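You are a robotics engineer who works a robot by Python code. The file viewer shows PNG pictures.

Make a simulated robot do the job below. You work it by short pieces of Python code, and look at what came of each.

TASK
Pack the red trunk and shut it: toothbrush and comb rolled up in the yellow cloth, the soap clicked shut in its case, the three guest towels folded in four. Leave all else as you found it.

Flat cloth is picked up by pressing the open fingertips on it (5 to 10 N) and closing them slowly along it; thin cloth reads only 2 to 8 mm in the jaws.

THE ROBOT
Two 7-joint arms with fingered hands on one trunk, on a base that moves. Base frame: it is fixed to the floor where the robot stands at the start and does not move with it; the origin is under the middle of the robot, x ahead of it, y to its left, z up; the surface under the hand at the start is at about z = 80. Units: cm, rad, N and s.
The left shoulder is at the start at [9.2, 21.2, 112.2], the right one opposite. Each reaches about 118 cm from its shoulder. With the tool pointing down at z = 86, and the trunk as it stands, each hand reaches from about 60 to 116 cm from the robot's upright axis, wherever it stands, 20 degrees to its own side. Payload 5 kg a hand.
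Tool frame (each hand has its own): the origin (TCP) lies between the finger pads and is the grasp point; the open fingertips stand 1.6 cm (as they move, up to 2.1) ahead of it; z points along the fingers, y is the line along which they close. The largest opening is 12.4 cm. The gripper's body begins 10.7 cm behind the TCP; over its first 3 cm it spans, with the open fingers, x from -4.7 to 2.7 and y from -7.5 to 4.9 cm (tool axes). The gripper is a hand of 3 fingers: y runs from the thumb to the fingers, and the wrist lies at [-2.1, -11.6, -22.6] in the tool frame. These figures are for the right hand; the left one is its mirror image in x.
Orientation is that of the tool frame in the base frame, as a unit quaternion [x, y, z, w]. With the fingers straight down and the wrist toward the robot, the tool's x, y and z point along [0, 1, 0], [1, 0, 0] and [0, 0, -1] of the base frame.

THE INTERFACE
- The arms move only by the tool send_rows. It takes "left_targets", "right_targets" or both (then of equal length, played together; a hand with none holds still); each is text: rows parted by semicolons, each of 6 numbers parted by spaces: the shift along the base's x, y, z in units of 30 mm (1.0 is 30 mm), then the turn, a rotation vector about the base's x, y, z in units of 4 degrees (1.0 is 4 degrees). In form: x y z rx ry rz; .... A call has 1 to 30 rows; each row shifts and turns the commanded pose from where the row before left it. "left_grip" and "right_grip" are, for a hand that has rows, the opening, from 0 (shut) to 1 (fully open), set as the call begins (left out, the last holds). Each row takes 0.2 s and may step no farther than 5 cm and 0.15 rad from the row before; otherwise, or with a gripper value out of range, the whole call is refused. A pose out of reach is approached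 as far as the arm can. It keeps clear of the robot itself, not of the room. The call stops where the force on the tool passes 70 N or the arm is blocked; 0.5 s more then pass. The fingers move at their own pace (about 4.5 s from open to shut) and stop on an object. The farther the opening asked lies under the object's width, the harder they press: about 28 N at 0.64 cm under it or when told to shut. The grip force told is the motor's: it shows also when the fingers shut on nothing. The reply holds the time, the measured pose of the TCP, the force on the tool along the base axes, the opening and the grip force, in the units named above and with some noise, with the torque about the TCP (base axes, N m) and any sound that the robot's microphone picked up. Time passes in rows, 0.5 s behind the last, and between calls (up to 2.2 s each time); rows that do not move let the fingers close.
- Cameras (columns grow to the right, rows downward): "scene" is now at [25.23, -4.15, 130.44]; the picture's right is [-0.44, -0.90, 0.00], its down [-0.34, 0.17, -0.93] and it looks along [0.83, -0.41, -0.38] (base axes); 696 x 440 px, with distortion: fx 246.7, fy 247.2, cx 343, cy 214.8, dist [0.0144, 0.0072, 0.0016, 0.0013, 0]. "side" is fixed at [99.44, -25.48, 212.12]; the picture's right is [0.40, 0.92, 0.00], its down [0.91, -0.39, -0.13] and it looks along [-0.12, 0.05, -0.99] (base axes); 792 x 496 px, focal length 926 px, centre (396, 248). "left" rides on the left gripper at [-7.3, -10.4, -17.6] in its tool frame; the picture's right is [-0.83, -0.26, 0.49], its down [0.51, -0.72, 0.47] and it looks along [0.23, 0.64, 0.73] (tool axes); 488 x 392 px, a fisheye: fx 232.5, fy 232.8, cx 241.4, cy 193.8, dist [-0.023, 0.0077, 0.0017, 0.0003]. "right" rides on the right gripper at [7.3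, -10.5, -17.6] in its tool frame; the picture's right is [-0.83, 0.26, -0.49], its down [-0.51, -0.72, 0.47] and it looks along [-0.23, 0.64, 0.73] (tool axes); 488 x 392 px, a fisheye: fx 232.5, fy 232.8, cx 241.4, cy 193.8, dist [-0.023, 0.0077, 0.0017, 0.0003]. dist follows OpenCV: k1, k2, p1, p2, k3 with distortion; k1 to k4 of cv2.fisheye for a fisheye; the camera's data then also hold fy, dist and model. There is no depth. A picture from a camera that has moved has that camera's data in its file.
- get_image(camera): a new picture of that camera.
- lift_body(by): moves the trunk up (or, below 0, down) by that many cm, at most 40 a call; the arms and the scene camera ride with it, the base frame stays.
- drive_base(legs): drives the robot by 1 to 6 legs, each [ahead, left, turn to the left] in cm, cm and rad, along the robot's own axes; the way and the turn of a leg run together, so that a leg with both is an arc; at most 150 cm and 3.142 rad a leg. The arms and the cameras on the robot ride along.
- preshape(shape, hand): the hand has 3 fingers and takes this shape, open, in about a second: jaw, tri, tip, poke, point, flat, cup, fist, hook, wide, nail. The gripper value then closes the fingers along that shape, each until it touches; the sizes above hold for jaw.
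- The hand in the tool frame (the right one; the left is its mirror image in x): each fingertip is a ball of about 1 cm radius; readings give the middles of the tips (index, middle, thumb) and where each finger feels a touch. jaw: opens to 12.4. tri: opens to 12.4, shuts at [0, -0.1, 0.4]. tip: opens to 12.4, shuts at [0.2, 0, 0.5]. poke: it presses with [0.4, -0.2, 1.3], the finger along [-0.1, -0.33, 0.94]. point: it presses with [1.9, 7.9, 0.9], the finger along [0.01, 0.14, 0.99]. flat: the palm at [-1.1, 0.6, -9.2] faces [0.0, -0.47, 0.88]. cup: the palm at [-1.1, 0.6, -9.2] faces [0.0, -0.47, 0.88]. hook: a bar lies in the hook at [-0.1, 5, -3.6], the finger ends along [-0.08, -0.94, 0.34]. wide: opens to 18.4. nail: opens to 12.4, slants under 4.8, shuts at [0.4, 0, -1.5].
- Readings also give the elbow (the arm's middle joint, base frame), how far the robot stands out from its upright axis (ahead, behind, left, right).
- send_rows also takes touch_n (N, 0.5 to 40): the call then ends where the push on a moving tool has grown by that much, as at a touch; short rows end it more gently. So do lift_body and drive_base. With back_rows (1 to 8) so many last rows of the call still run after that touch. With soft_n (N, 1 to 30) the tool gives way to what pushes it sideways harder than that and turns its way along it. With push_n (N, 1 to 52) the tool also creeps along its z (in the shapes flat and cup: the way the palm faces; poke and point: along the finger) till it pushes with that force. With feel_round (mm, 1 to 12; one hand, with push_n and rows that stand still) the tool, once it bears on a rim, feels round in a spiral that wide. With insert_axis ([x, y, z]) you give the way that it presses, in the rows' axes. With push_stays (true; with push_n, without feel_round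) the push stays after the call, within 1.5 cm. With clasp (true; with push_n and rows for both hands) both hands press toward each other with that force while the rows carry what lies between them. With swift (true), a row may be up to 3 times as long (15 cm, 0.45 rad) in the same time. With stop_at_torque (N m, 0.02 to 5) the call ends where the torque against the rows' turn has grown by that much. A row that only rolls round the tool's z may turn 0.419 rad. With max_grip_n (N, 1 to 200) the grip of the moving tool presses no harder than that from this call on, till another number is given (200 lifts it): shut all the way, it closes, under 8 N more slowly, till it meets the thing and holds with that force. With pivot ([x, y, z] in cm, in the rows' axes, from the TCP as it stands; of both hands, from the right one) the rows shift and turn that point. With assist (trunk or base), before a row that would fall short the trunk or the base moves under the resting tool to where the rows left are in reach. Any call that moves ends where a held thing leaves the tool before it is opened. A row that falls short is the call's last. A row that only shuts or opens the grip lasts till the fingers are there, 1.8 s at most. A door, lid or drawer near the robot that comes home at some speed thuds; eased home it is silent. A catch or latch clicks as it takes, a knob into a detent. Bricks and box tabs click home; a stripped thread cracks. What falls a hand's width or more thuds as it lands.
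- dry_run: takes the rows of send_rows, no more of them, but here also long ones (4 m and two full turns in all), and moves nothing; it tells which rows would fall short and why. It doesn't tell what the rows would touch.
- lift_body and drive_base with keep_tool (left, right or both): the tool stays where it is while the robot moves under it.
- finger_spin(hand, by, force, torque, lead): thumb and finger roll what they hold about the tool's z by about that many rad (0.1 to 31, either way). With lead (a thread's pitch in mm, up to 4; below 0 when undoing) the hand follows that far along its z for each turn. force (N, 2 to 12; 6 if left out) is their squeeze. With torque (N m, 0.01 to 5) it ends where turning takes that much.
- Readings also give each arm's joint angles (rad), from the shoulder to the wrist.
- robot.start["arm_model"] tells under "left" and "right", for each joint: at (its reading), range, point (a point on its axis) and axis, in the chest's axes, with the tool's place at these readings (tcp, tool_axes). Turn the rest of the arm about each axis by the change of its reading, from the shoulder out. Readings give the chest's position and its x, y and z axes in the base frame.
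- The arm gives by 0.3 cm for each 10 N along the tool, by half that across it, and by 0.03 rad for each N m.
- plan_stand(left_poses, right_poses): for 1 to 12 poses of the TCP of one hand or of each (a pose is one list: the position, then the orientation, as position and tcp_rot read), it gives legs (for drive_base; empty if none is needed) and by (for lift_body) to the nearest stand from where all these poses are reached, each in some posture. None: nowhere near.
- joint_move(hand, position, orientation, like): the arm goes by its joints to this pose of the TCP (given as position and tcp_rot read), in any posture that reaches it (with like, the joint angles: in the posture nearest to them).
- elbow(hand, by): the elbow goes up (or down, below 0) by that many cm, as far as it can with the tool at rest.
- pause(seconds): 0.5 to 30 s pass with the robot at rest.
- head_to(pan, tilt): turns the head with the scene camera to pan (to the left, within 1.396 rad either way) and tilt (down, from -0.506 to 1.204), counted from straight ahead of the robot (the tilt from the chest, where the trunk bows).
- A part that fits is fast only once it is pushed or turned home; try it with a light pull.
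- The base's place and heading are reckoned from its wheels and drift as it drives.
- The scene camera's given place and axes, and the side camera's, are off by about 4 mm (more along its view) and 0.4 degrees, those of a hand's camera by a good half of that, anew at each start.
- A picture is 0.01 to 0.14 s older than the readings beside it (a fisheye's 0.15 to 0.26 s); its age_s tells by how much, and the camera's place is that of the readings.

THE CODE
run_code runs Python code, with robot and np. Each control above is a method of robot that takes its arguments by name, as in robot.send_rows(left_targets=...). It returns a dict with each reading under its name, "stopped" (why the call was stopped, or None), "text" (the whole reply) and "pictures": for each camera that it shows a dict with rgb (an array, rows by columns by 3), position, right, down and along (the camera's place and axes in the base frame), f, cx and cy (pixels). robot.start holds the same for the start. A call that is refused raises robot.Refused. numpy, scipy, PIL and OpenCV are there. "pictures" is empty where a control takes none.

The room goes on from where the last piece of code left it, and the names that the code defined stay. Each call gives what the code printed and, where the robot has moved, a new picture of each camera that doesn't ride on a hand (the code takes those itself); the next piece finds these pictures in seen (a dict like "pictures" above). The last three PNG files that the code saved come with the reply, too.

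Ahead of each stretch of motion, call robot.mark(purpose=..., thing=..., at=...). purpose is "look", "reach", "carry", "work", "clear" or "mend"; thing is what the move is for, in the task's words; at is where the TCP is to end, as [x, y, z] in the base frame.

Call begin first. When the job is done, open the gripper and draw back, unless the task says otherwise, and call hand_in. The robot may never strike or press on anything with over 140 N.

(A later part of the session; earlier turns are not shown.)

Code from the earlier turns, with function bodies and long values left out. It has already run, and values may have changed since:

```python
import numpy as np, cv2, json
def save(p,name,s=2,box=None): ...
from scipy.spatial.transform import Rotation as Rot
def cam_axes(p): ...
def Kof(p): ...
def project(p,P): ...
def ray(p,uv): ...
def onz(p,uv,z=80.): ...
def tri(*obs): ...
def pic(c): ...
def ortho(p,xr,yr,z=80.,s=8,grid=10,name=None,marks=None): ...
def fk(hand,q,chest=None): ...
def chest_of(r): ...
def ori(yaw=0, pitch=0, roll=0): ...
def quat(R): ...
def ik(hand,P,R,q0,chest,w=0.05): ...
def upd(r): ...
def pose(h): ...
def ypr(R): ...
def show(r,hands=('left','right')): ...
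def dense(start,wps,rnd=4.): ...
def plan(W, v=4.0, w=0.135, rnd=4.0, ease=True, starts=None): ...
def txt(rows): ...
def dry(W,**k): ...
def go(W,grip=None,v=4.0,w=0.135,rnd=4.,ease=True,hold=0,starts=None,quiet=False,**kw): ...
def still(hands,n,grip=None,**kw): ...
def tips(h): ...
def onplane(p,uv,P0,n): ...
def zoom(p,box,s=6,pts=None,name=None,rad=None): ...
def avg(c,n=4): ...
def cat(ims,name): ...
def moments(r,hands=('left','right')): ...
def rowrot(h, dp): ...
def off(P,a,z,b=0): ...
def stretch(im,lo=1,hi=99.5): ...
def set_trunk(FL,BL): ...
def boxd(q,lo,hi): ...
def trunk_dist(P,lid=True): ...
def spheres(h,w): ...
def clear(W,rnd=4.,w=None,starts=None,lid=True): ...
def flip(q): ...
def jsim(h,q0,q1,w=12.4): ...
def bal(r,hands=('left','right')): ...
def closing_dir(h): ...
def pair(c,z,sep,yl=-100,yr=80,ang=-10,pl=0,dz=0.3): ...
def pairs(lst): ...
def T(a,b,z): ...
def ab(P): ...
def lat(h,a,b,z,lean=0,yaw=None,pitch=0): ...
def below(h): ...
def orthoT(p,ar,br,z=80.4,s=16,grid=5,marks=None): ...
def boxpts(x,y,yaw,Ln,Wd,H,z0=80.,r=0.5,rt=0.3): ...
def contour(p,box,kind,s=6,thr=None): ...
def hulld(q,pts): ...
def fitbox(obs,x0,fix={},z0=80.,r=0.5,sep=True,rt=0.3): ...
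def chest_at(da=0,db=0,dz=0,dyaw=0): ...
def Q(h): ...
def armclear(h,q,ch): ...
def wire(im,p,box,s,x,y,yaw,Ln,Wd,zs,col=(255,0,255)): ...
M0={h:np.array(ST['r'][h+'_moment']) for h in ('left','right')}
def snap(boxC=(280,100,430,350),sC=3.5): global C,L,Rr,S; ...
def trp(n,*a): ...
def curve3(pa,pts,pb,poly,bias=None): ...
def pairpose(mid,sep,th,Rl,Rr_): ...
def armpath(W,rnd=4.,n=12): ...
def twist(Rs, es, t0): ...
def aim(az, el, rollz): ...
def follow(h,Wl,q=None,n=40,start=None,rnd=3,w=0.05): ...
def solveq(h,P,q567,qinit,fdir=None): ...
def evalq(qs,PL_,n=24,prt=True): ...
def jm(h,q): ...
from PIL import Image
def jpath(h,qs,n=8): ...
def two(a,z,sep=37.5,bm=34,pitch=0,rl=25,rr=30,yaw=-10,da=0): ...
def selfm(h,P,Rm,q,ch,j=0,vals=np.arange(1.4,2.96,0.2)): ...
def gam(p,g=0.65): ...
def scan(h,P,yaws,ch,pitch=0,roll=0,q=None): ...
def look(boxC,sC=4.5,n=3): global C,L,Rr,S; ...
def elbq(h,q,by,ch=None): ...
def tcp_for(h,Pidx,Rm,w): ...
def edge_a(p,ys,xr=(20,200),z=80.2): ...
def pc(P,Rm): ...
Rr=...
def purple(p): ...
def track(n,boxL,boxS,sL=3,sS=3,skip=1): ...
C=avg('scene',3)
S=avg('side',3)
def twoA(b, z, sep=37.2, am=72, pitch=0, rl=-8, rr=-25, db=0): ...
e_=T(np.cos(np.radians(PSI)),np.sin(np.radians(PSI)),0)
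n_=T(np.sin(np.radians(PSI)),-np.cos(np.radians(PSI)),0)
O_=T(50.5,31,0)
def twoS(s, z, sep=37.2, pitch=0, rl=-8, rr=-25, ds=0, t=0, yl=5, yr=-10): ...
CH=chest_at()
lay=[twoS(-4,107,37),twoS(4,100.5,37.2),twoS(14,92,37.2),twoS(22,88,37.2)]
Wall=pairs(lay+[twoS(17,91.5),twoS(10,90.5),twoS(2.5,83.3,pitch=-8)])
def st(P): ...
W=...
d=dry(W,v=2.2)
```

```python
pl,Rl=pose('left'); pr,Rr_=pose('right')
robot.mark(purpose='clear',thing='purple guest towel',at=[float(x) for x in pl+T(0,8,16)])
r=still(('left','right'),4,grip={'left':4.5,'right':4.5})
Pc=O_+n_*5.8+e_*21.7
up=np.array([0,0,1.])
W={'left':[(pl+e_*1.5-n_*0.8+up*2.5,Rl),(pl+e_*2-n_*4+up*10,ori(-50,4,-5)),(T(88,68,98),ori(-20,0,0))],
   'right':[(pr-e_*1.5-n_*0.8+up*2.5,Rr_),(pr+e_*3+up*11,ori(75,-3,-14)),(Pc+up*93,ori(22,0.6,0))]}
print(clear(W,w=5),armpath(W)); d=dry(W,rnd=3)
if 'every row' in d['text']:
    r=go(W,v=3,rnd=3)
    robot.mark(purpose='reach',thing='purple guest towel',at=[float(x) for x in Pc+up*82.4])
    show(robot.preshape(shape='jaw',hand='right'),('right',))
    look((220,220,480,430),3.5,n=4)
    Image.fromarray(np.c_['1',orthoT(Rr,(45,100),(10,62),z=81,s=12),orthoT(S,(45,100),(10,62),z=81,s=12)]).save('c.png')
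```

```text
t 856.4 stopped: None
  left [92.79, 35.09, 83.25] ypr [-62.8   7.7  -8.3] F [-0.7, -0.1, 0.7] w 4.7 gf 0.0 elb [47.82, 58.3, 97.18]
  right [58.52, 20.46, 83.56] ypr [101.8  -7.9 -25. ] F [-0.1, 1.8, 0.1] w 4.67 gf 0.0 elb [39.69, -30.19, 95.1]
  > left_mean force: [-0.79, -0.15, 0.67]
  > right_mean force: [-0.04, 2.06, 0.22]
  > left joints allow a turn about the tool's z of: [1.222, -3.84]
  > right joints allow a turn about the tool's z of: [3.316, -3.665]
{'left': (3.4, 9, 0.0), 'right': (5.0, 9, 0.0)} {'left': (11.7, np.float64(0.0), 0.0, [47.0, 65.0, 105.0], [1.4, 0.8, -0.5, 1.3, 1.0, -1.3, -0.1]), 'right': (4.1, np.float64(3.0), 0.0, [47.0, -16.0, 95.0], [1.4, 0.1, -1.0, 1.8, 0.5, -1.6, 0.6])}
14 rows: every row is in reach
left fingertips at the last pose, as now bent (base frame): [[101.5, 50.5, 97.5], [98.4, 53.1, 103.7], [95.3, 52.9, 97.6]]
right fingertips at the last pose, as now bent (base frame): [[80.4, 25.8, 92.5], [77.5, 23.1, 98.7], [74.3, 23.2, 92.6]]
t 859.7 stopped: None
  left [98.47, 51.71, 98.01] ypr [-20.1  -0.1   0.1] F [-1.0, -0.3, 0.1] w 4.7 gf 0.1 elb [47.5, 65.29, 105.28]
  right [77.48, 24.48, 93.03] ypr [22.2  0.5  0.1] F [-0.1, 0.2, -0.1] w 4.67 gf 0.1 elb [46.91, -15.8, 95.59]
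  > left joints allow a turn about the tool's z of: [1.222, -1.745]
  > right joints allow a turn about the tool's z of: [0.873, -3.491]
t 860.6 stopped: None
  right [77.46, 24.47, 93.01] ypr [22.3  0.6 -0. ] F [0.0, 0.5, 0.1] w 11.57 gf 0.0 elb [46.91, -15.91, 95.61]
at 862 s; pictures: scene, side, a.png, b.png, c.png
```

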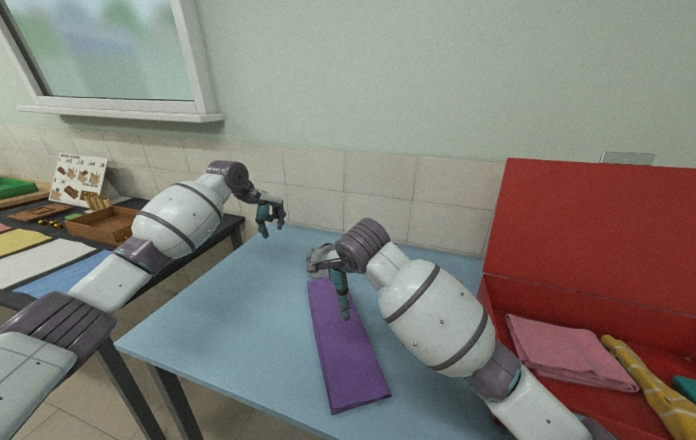

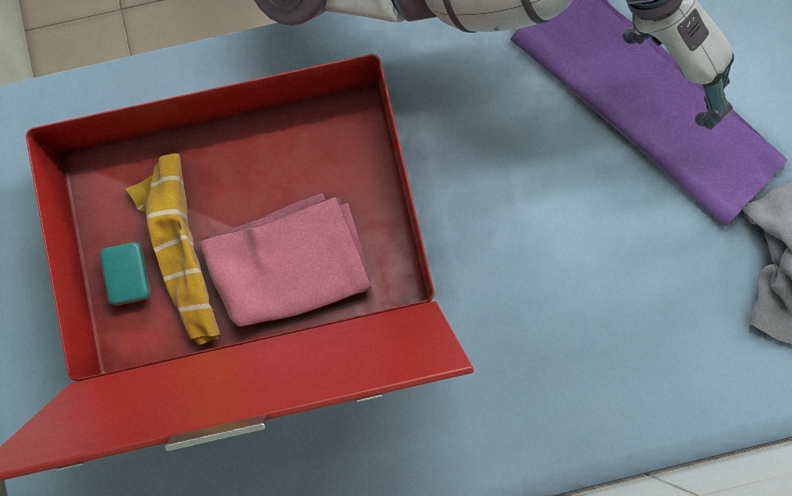

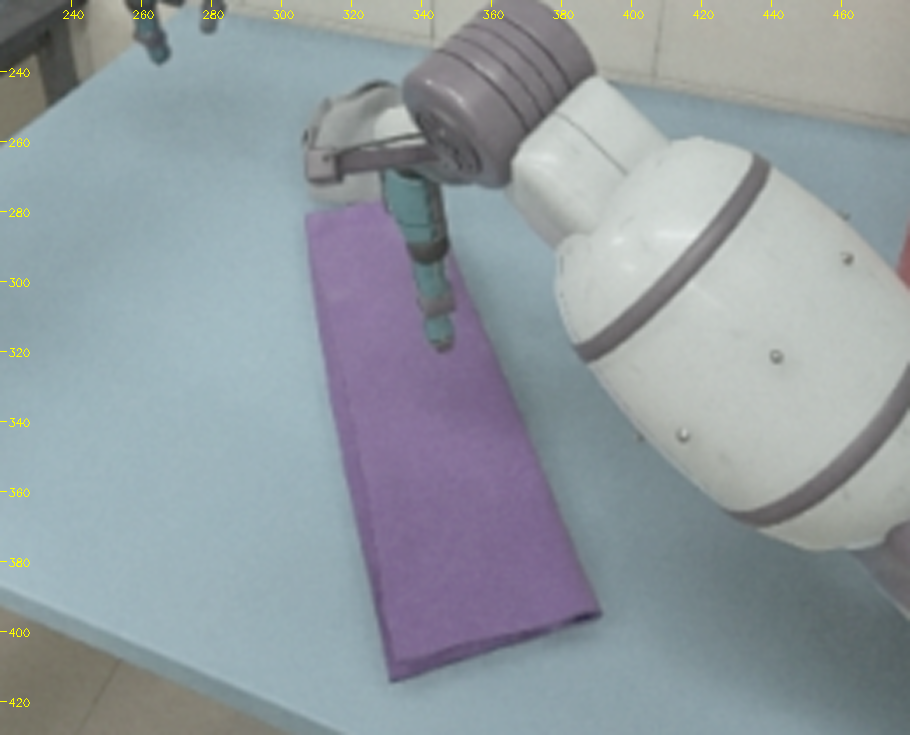

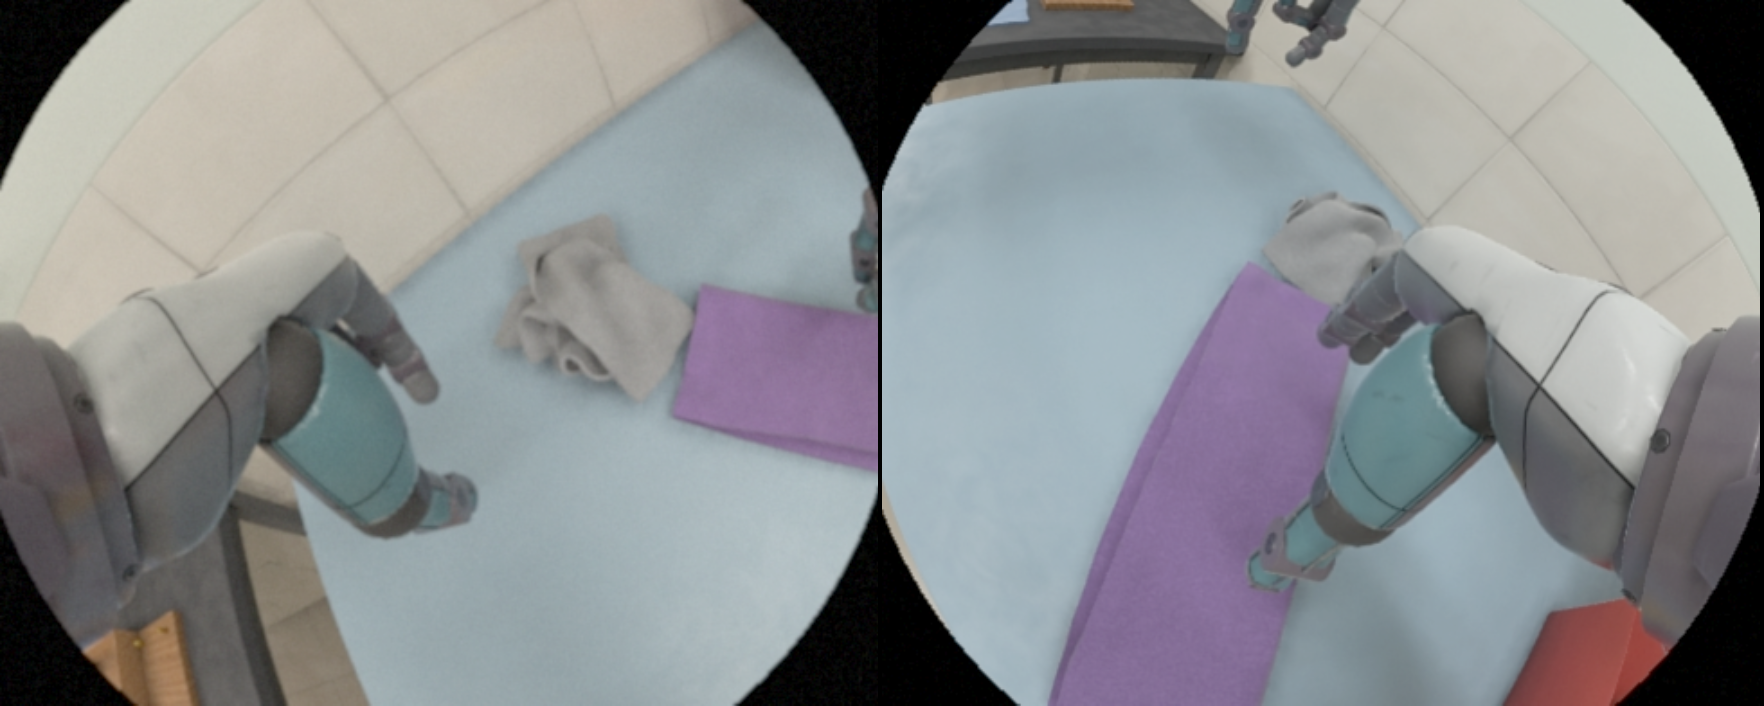

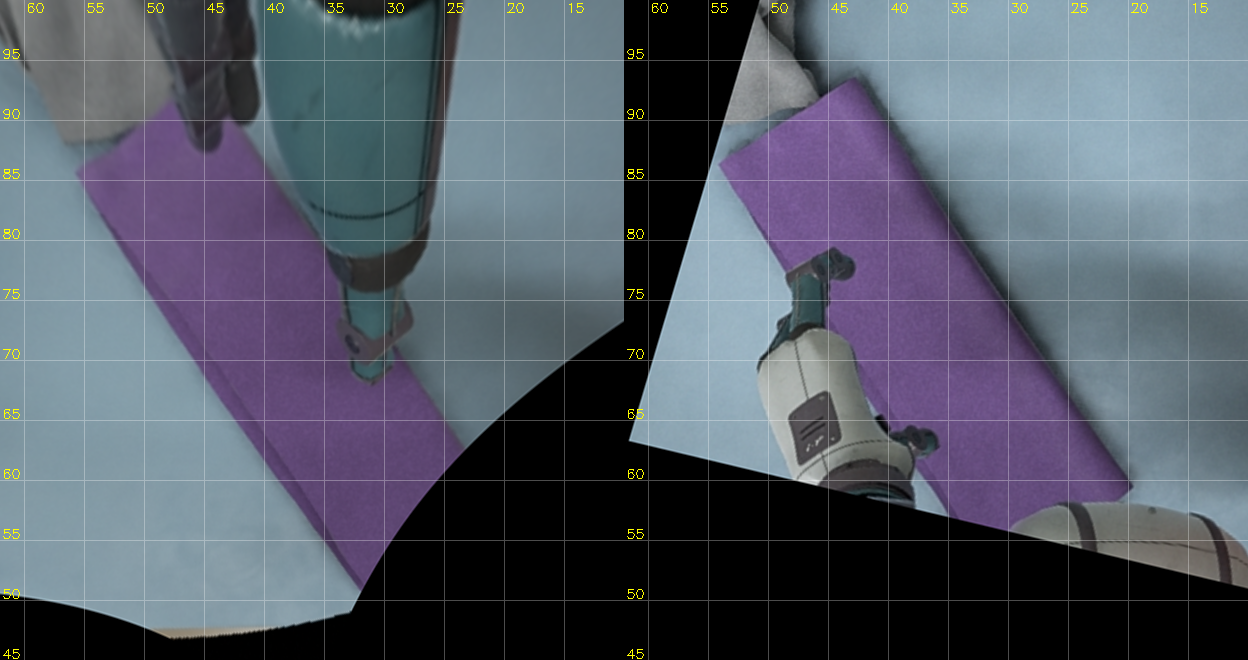

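```python
Pg=T(71.9,38.1,83.2); Rg=ori(24,0.6,0)
for by in (0,12,18):
    q=elbq('right',Q('right'),by) if by else Q('right')
    Wl=[(Pg-up*1,Rg),(Pg+up*10,Rg),(T(72,25,106),ori(60,15,0)),(T(70,4,114),ori(80,40,0)),(T(69,-5,113),ori(80,50,0)),(T(69,-5,102),ori(80,50,0)),(T(69,-13.5,94),ori(80,37,0)),(T(69,-24,85.3),ori(80,12,0))]
    print(by)
    for row in follow('right',Wl,q=q,n=9): print('  ',row[1:].round(1),armclear('right',row[1:8],chest_at())[0])
print(clear({'right':Wl},w=1))
```

```text
0
   [  1.4   0.1  -1.    1.8   0.5  -1.6   0.6   0.   46.9 -15.8  95.5] [np.float64(5.3), np.float64(4.1)]
   [  1.3   0.2  -1.    1.7   0.5  -1.4   0.6   0.   43.8 -16.4  91.9] [np.float64(5.4), np.float64(3.4)]
   [  1.4   0.2  -1.    1.8   0.5  -1.5   0.6   0.   46.8 -16.1  95.6] [np.float64(5.3), np.float64(4.1)]
   [  1.4   0.4  -0.7   1.9   1.2  -1.3  -0.1   0.   43.1 -29.6  99. ] [np.float64(7.4), np.float64(6.6)]
   [  1.2   0.7  -0.3   1.8   2.   -1.4  -0.8   0.   33.  -38.6  96.8] [np.float64(14.5), np.float64(9.3)]
   [  1.1   0.7  -0.1   1.7   2.2  -1.4  -0.9   0.   28.1 -39.2  93.6] [np.float64(18.7), np.float64(7.7)]
   [  0.9   0.6  -0.    1.6   2.2  -1.5  -1.1   0.   24.5 -37.8  90.1] [np.float64(22.6), np.float64(2.3)]
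   [  0.9   0.8  -0.1   1.5   2.1  -1.6  -1.2   0.   21.8 -41.3  92.5] [np.float64(24.5), np.float64(1.7)]
   [  1.    0.9  -0.2   1.5   1.8  -1.7  -1.3   0.   20.  -45.3  96.9] [np.float64(25.7), np.float64(3.1)]
12
   [  1.7   0.3  -1.3   1.8   0.8  -1.3   0.9   0.   51.1 -22.4 107.5] [np.float64(9.5), np.float64(9.0)]
   [  1.6   0.3  -1.4   1.7   0.7  -1.2   0.9   0.   49.4 -22.1 103.1] [np.float64(6.5), np.float64(5.3)]
   [  1.7   0.3  -1.3   1.8   0.8  -1.3   0.9   0.   51.  -22.6 107.6] [np.float64(9.6), np.float64(9.1)]
   [  1.7   0.6  -1.    1.9   1.4  -1.   -0.1   0.   43.1 -36.6 108.7] [np.float64(13.0), np.float64(12.5)]
   [  1.4   0.9  -0.6   1.8   2.3  -1.1  -1.    0.   29.6 -46.3 106.3] [np.float64(19.7), np.float64(15.2)]
   [  1.2   1.   -0.5   1.7   2.5  -1.2  -1.2   0.   23.7 -47.8 103.6] [np.float64(23.4), np.float64(12.8)]
   [  1.1   1.   -0.5   1.6   2.5  -1.2  -1.3   0.   21.4 -46.9 100.2] [np.float64(24.7), np.float64(6.0)]
   [  1.1   1.   -0.5   1.5   2.4  -1.4  -1.4   0.   19.5 -48.6 102.5] [np.float64(26.8), np.float64(4.7)]
   [  1.1   1.1  -0.6   1.5   2.   -1.4  -1.4   0.   18.8 -50.2 105.7] [np.float64(28.2), np.float64(5.5)]
18
   [  1.9   0.3  -1.5   1.8   0.8  -1.2   1.    0.   52.3 -23.6 113.6] [np.float64(14.8), np.float64(14.3)]
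   [  1.8   0.3  -1.6   1.7   0.7  -1.1   1.    0.   51.3 -22.9 108.7] [np.float64(10.5), np.float64(8.4)]
   [  1.9   0.3  -1.5   1.8   0.9  -1.2   1.    0.   52.2 -23.8 113.6] [np.float64(14.9), np.float64(14.4)]
   [  1.8   0.7  -1.2   1.9   1.5  -0.9  -0.    0.   43.1 -38.4 113.4] [np.float64(16.8), np.float64(16.3)]
   [  1.5   1.   -0.8   1.8   2.4  -1.1  -1.    0.   29.  -47.6 108.9] [np.float64(21.4), np.float64(16.8)]
   [  1.3   1.   -0.6   1.7   2.6  -1.2  -1.2   0.   23.1 -49.3 106.7] [np.float64(24.9), np.float64(14.2)]
   [  1.1   1.   -0.6   1.6   2.6  -1.2  -1.4   0.   21.2 -48.6 103.4] [np.float64(25.5), np.float64(7.0)]
   [  1.1   1.1  -0.7   1.5   2.5  -1.3  -1.5   0.   19.5 -49.9 105.3] [np.float64(27.5), np.float64(5.4)]
   [  1.2   1.1  -0.8   1.5   2.1  -1.4  -1.4   0.   18.9 -51.  108.1] [np.float64(28.9), np.float64(6.1)]
{'right': (5.0, 9, 0.96)}
at 862 s; pictures: none, as the robot has not moved
```

```python
show(robot.elbow(hand='right',by=15),('right',))
W={'right':[(Pg,Rg)]}
print(armpath(W))
r=go(W,grip={'right':8.0},v=1.6,hold=2,max_grip_n=7.8)
M0['right']=np.array(r['right_moment'])
r=still(('right',),10,push_n=10)
def bal(r,hands=('left','right')):
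    out={}
    for h in hands:
        p,Rm=pose(h); F=(np.array(r[h+'_wrist_force'])-F0.get(h,0))@Rm; M=(np.array(r[h+'_moment'])-M0[h])@Rm
        out[h]=round(float(100*(M[0]+0.016*F[1])/F[2]),1) if abs(F[2])>1 else None
    print('  load at tool y:',out); return out
F0={}
bal(r,('right',))
```

```text
t 865.4 stopped: None
  right [77.49, 24.43, 93.01] ypr [22.3  0.5 -0.1] F [0.0, 0.3, -0.1] w 11.72 gf 0.0 elb [51.88, -23.21, 111.09]
{'right': (6.8, np.float64(1.0), 0.0, [50.0, -23.0, 106.0], [1.7, 0.3, -1.5, 1.7, 0.7, -1.2, 0.9])}
t 867.7 stopped: None
  right [77.41, 25.07, 83.17] ypr [23.8  0.9  0.3] F [-0.3, 0.5, 0.0] w 7.92 gf 0.1 elb [50.41, -22.7, 106.1]
  > left_mean force: [-0.82, -0.18, 0.23]
  > right_mean force: [-0.21, 0.68, -0.22]
  > right joints allow a turn about the tool's z of: [2.269, -3.491]
t 870.0 stopped: None
  right [77.45, 25.12, 82.22] ypr [23.8  0.8  0.2] F [-0.3, -0.7, 9.3] w 7.92 gf 0.0 elb [50.3, -22.51, 105.5]
  > left_mean force: [-0.85, -0.24, 0.23]
  > right_mean force: [0.12, 0.05, 6.82]
  > right joints allow a turn about the tool's z of: [2.269, -3.491]
  load at tool y: {'right': -2.0}
at 870 s; pictures: scene, side
```

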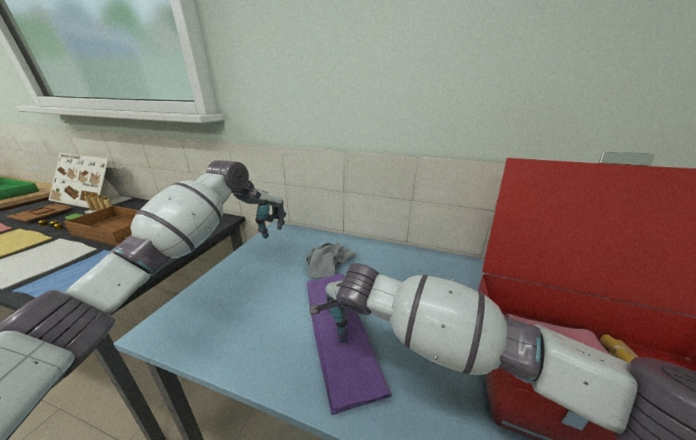

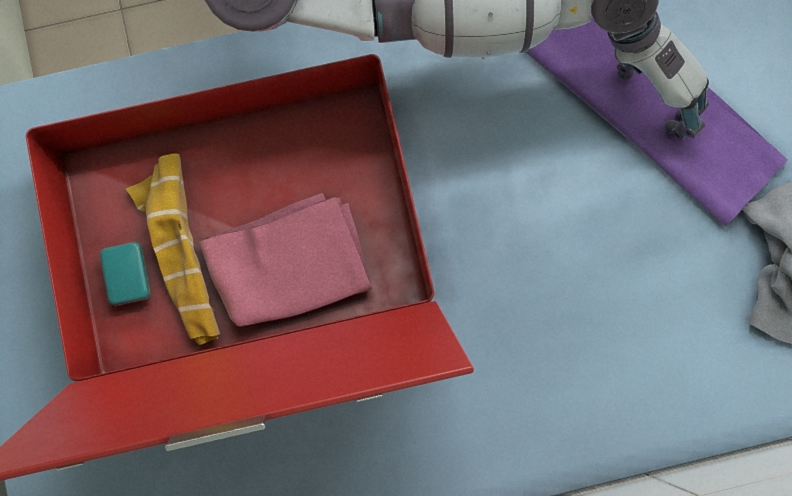

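```python
robot.mark(purpose='work',thing='purple guest towel',at=[float(x) for x in pose('right')[0]])
rv=np.degrees(Rot.from_matrix(ori(24,0.2,0)@ori(24,0.6,0).T).as_rotvec())/4
rows=np.zeros((22,6)); rows[0,3:]=rv
r=show(robot.send_rows(right_targets=txt(rows),right_grip=0.0,push_n=10,max_grip_n=7.8),('right',)); bal(r,('right',))
r=still(('right',),5,grip={'right':0},push_n=8,max_grip_n=20)
look((280,270,420,420),6,n=3)
```

```text
t 874.6 stopped: None
  right [77.38, 25.13, 82.32] ypr [23.8  0.5  0.1] F [-0.7, -0.1, 10.4] w 0.06 gf 8.0 elb [50.3, -22.4, 105.49]
  > left_mean force: [-0.98, -0.1, 0.46]
  > right_mean force: [-0.04, 0.57, 10.26]
  > right joints allow a turn about the tool's z of: [2.269, -3.491]
  load at tool y: {'right': -1.9}
t 876.2 stopped: None
  right [77.41, 25.21, 82.35] ypr [23.8  0.5  0.1] F [-0.3, 0.3, 7.2] w 0.0 gf 20.3 elb [50.3, -22.4, 105.49]
  > left_mean force: [-0.88, -0.18, 0.35]
  > right_mean force: [-0.56, 0.75, 8.05]
  > right joints allow a turn about the tool's z of: [2.269, -3.491]
at 876 s; pictures: scene, side, a.png, b.png
```

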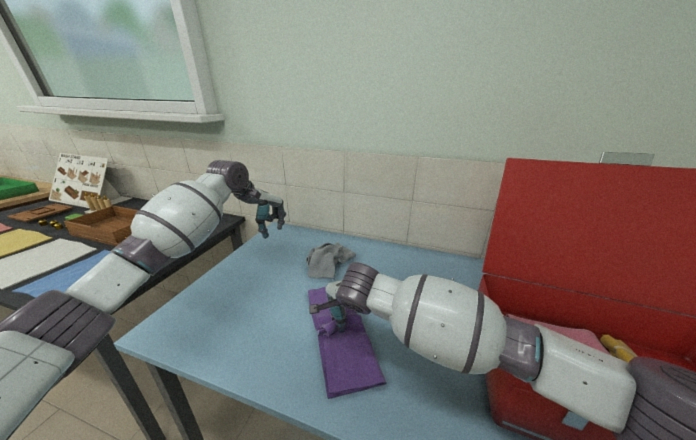

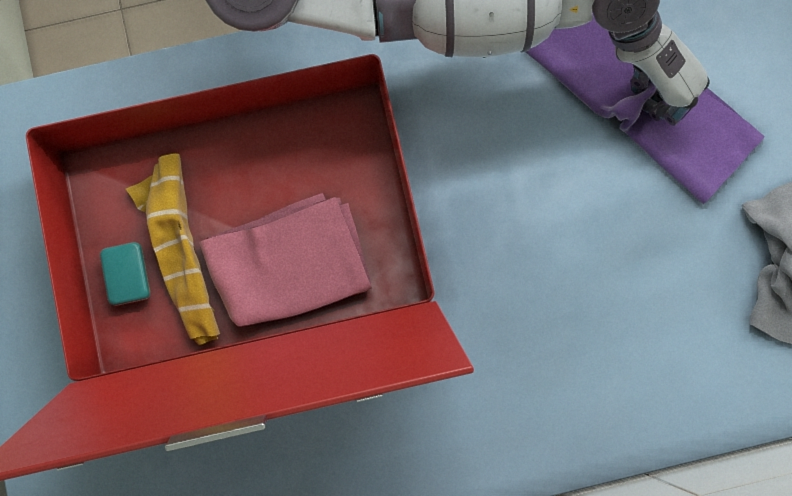

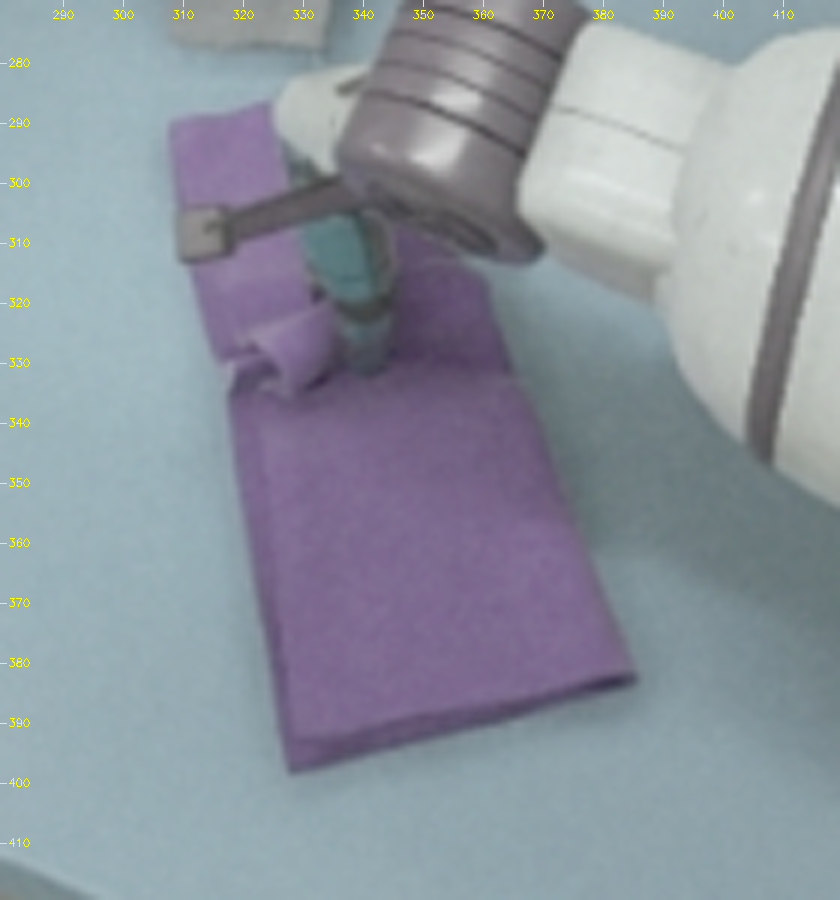

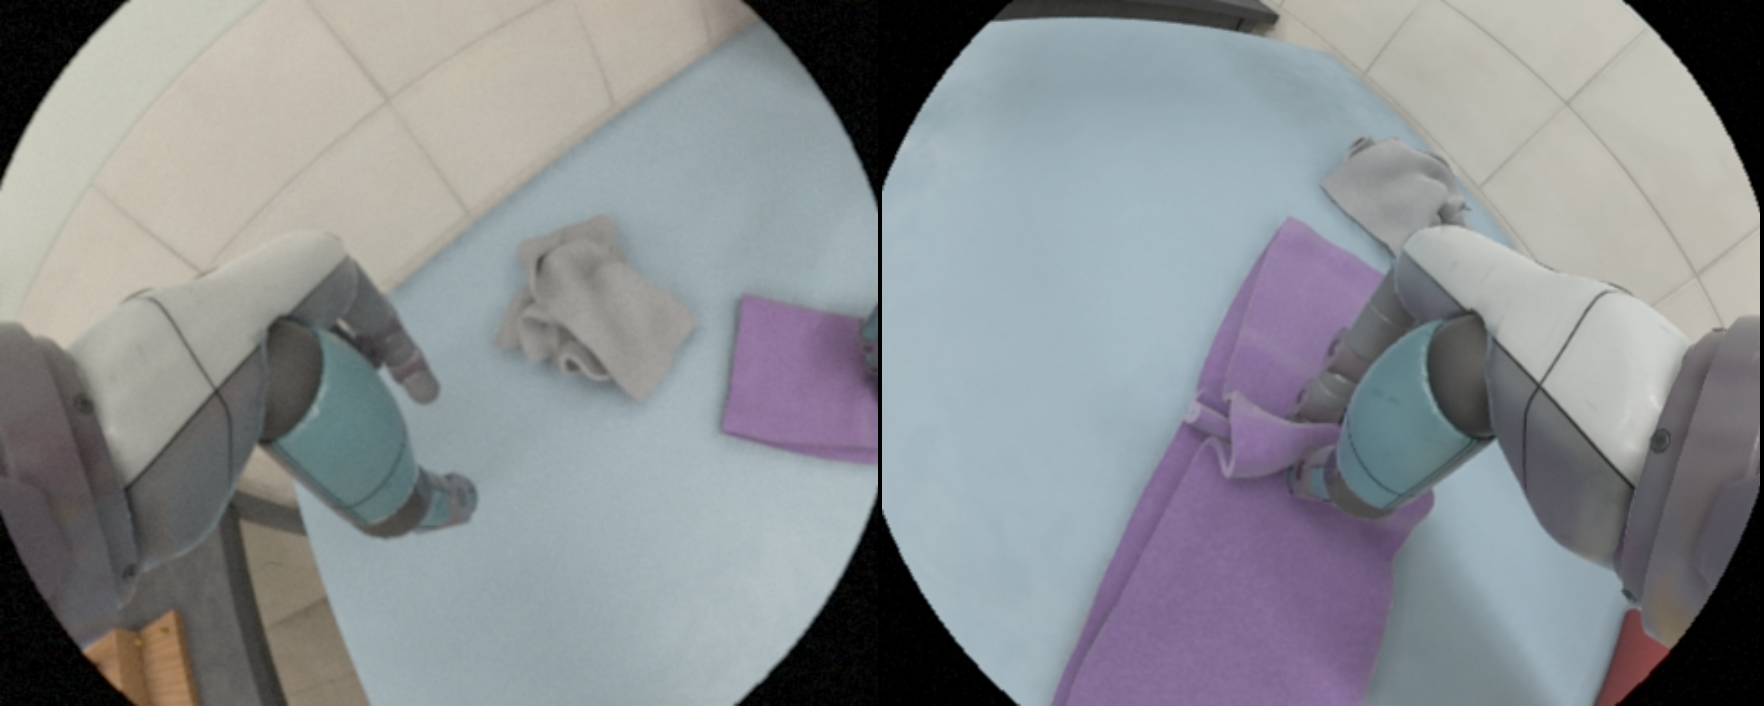

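```python
robot.mark(purpose='carry',thing='purple guest towel',at=[float(x) for x in T(70.8,-24,85.3)])
p,Rm=pose('right')
r=go({'right':[(p+up*6,Rm)]},v=1.5)
look((280,250,420,420),5.5,n=3)
zoom(gam(Rr),(130,140,320,340),5,name='c.png')
```

```text
t 878.0 stopped: None
  right [77.43, 25.09, 87.87] ypr [23.9  0.6  0.1] F [-0.3, 0.5, -0.5] w 0.0 gf 19.9 elb [51.21, -22.81, 108.21]
  > right joints allow a turn about the tool's z of: [2.269, -3.491]
at 878 s; pictures: scene, side, a.png, b.png, c.png
```

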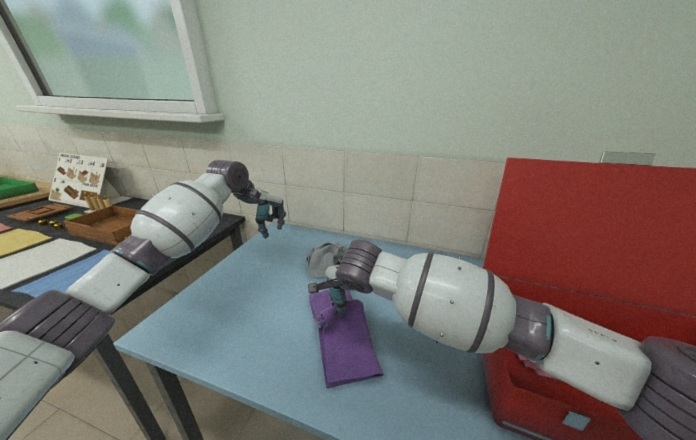

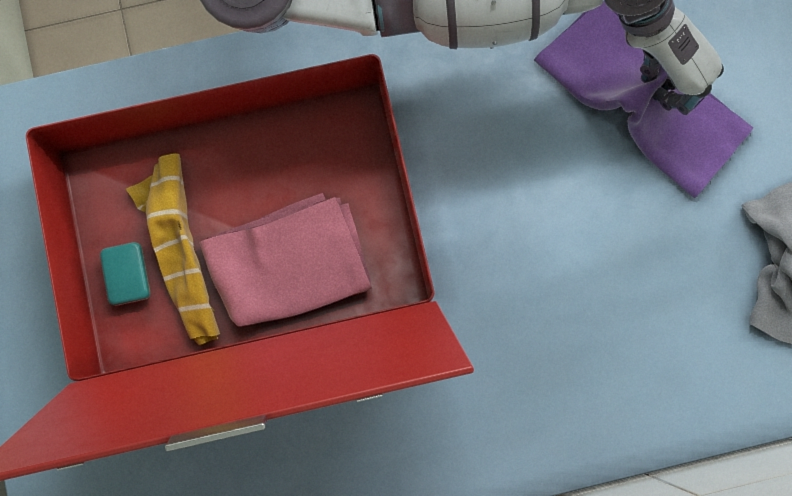

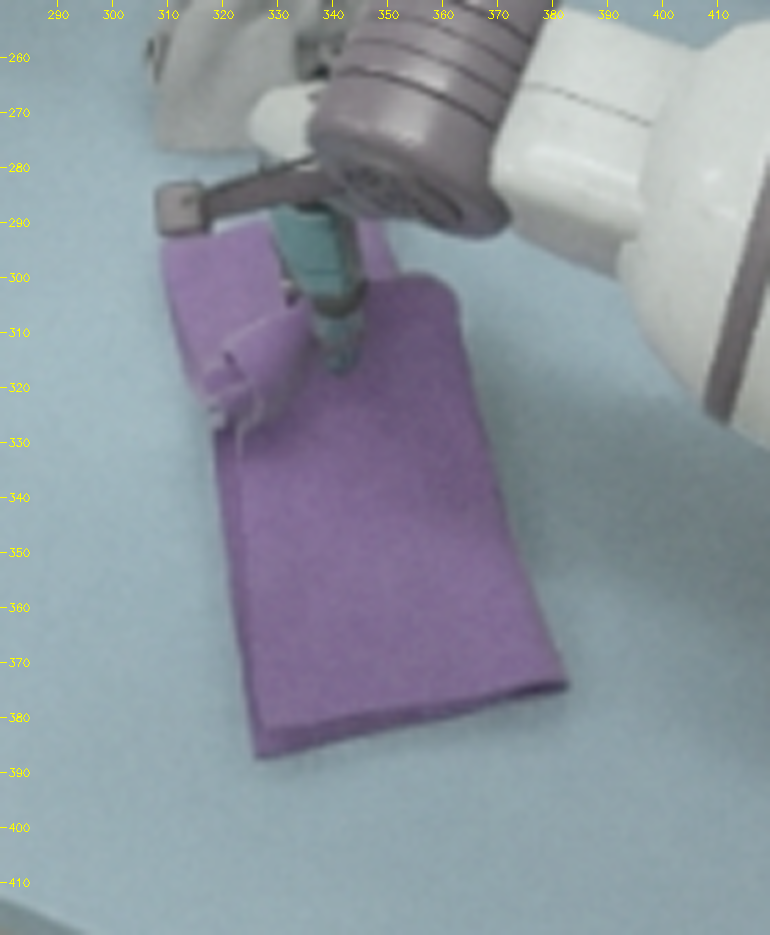

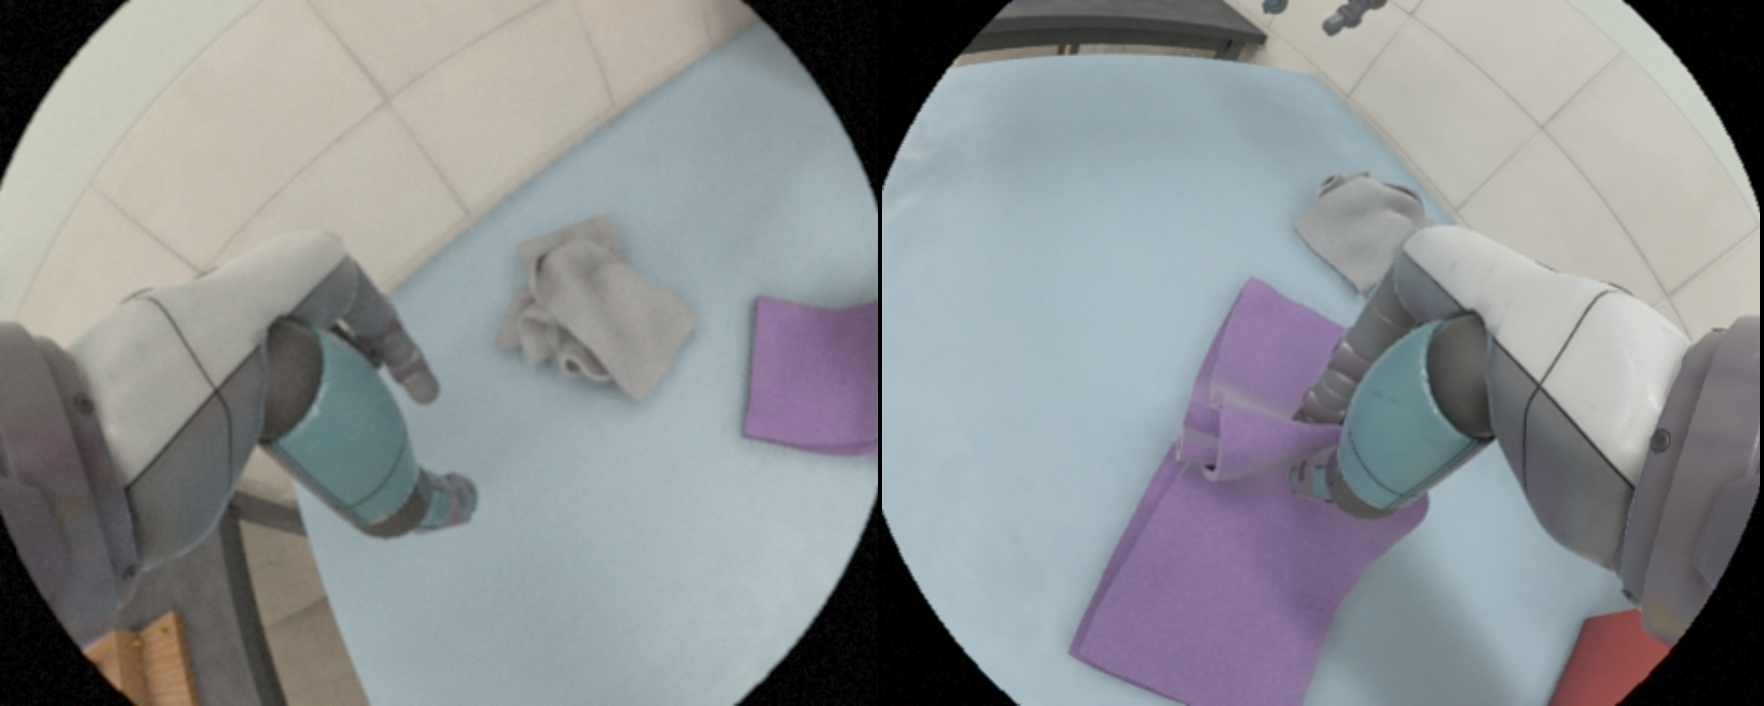

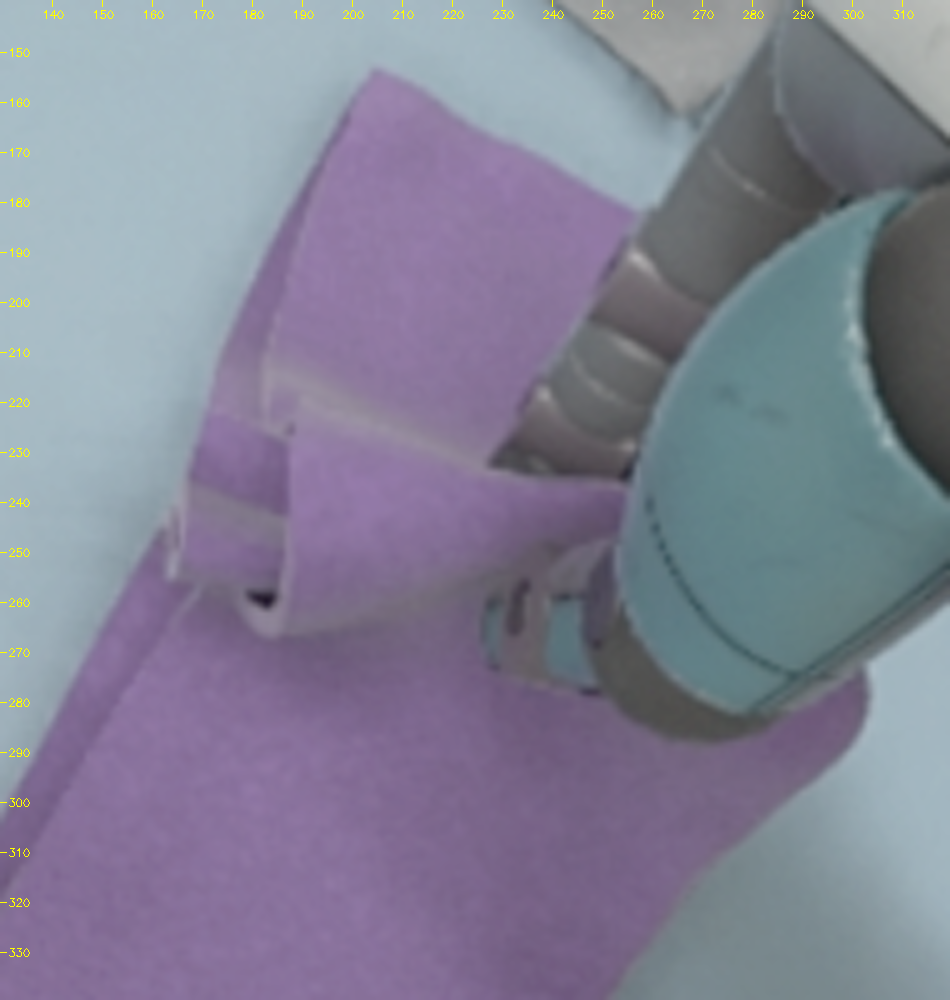

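```python
r=go({'right':[(p+up*14,Rm),(T(72,33,104),ori(45,5,0))]},v=1.8,w=0.06,hold=2)
look((290,190,420,370),5.5,n=3)
zoom(gam(Rr),(130,170,320,340),5,name='c.png')
```

```text
t 881.0 stopped: None
  right [76.61, 19.97, 103.96] ypr [44.8  4.5 -0. ] F [-0.5, 0.7, -0.5] w 0.0 gf 20.4 elb [49.78, -29.71, 115.41]
  > left_mean force: [-0.56, -0.21, 0.23]
  > right_mean force: [-0.6, 0.62, -0.5]
  > right joints allow a turn about the tool's z of: [2.618, -3.142]
at 882 s; pictures: scene, side, a.png, b.png, c.png
```

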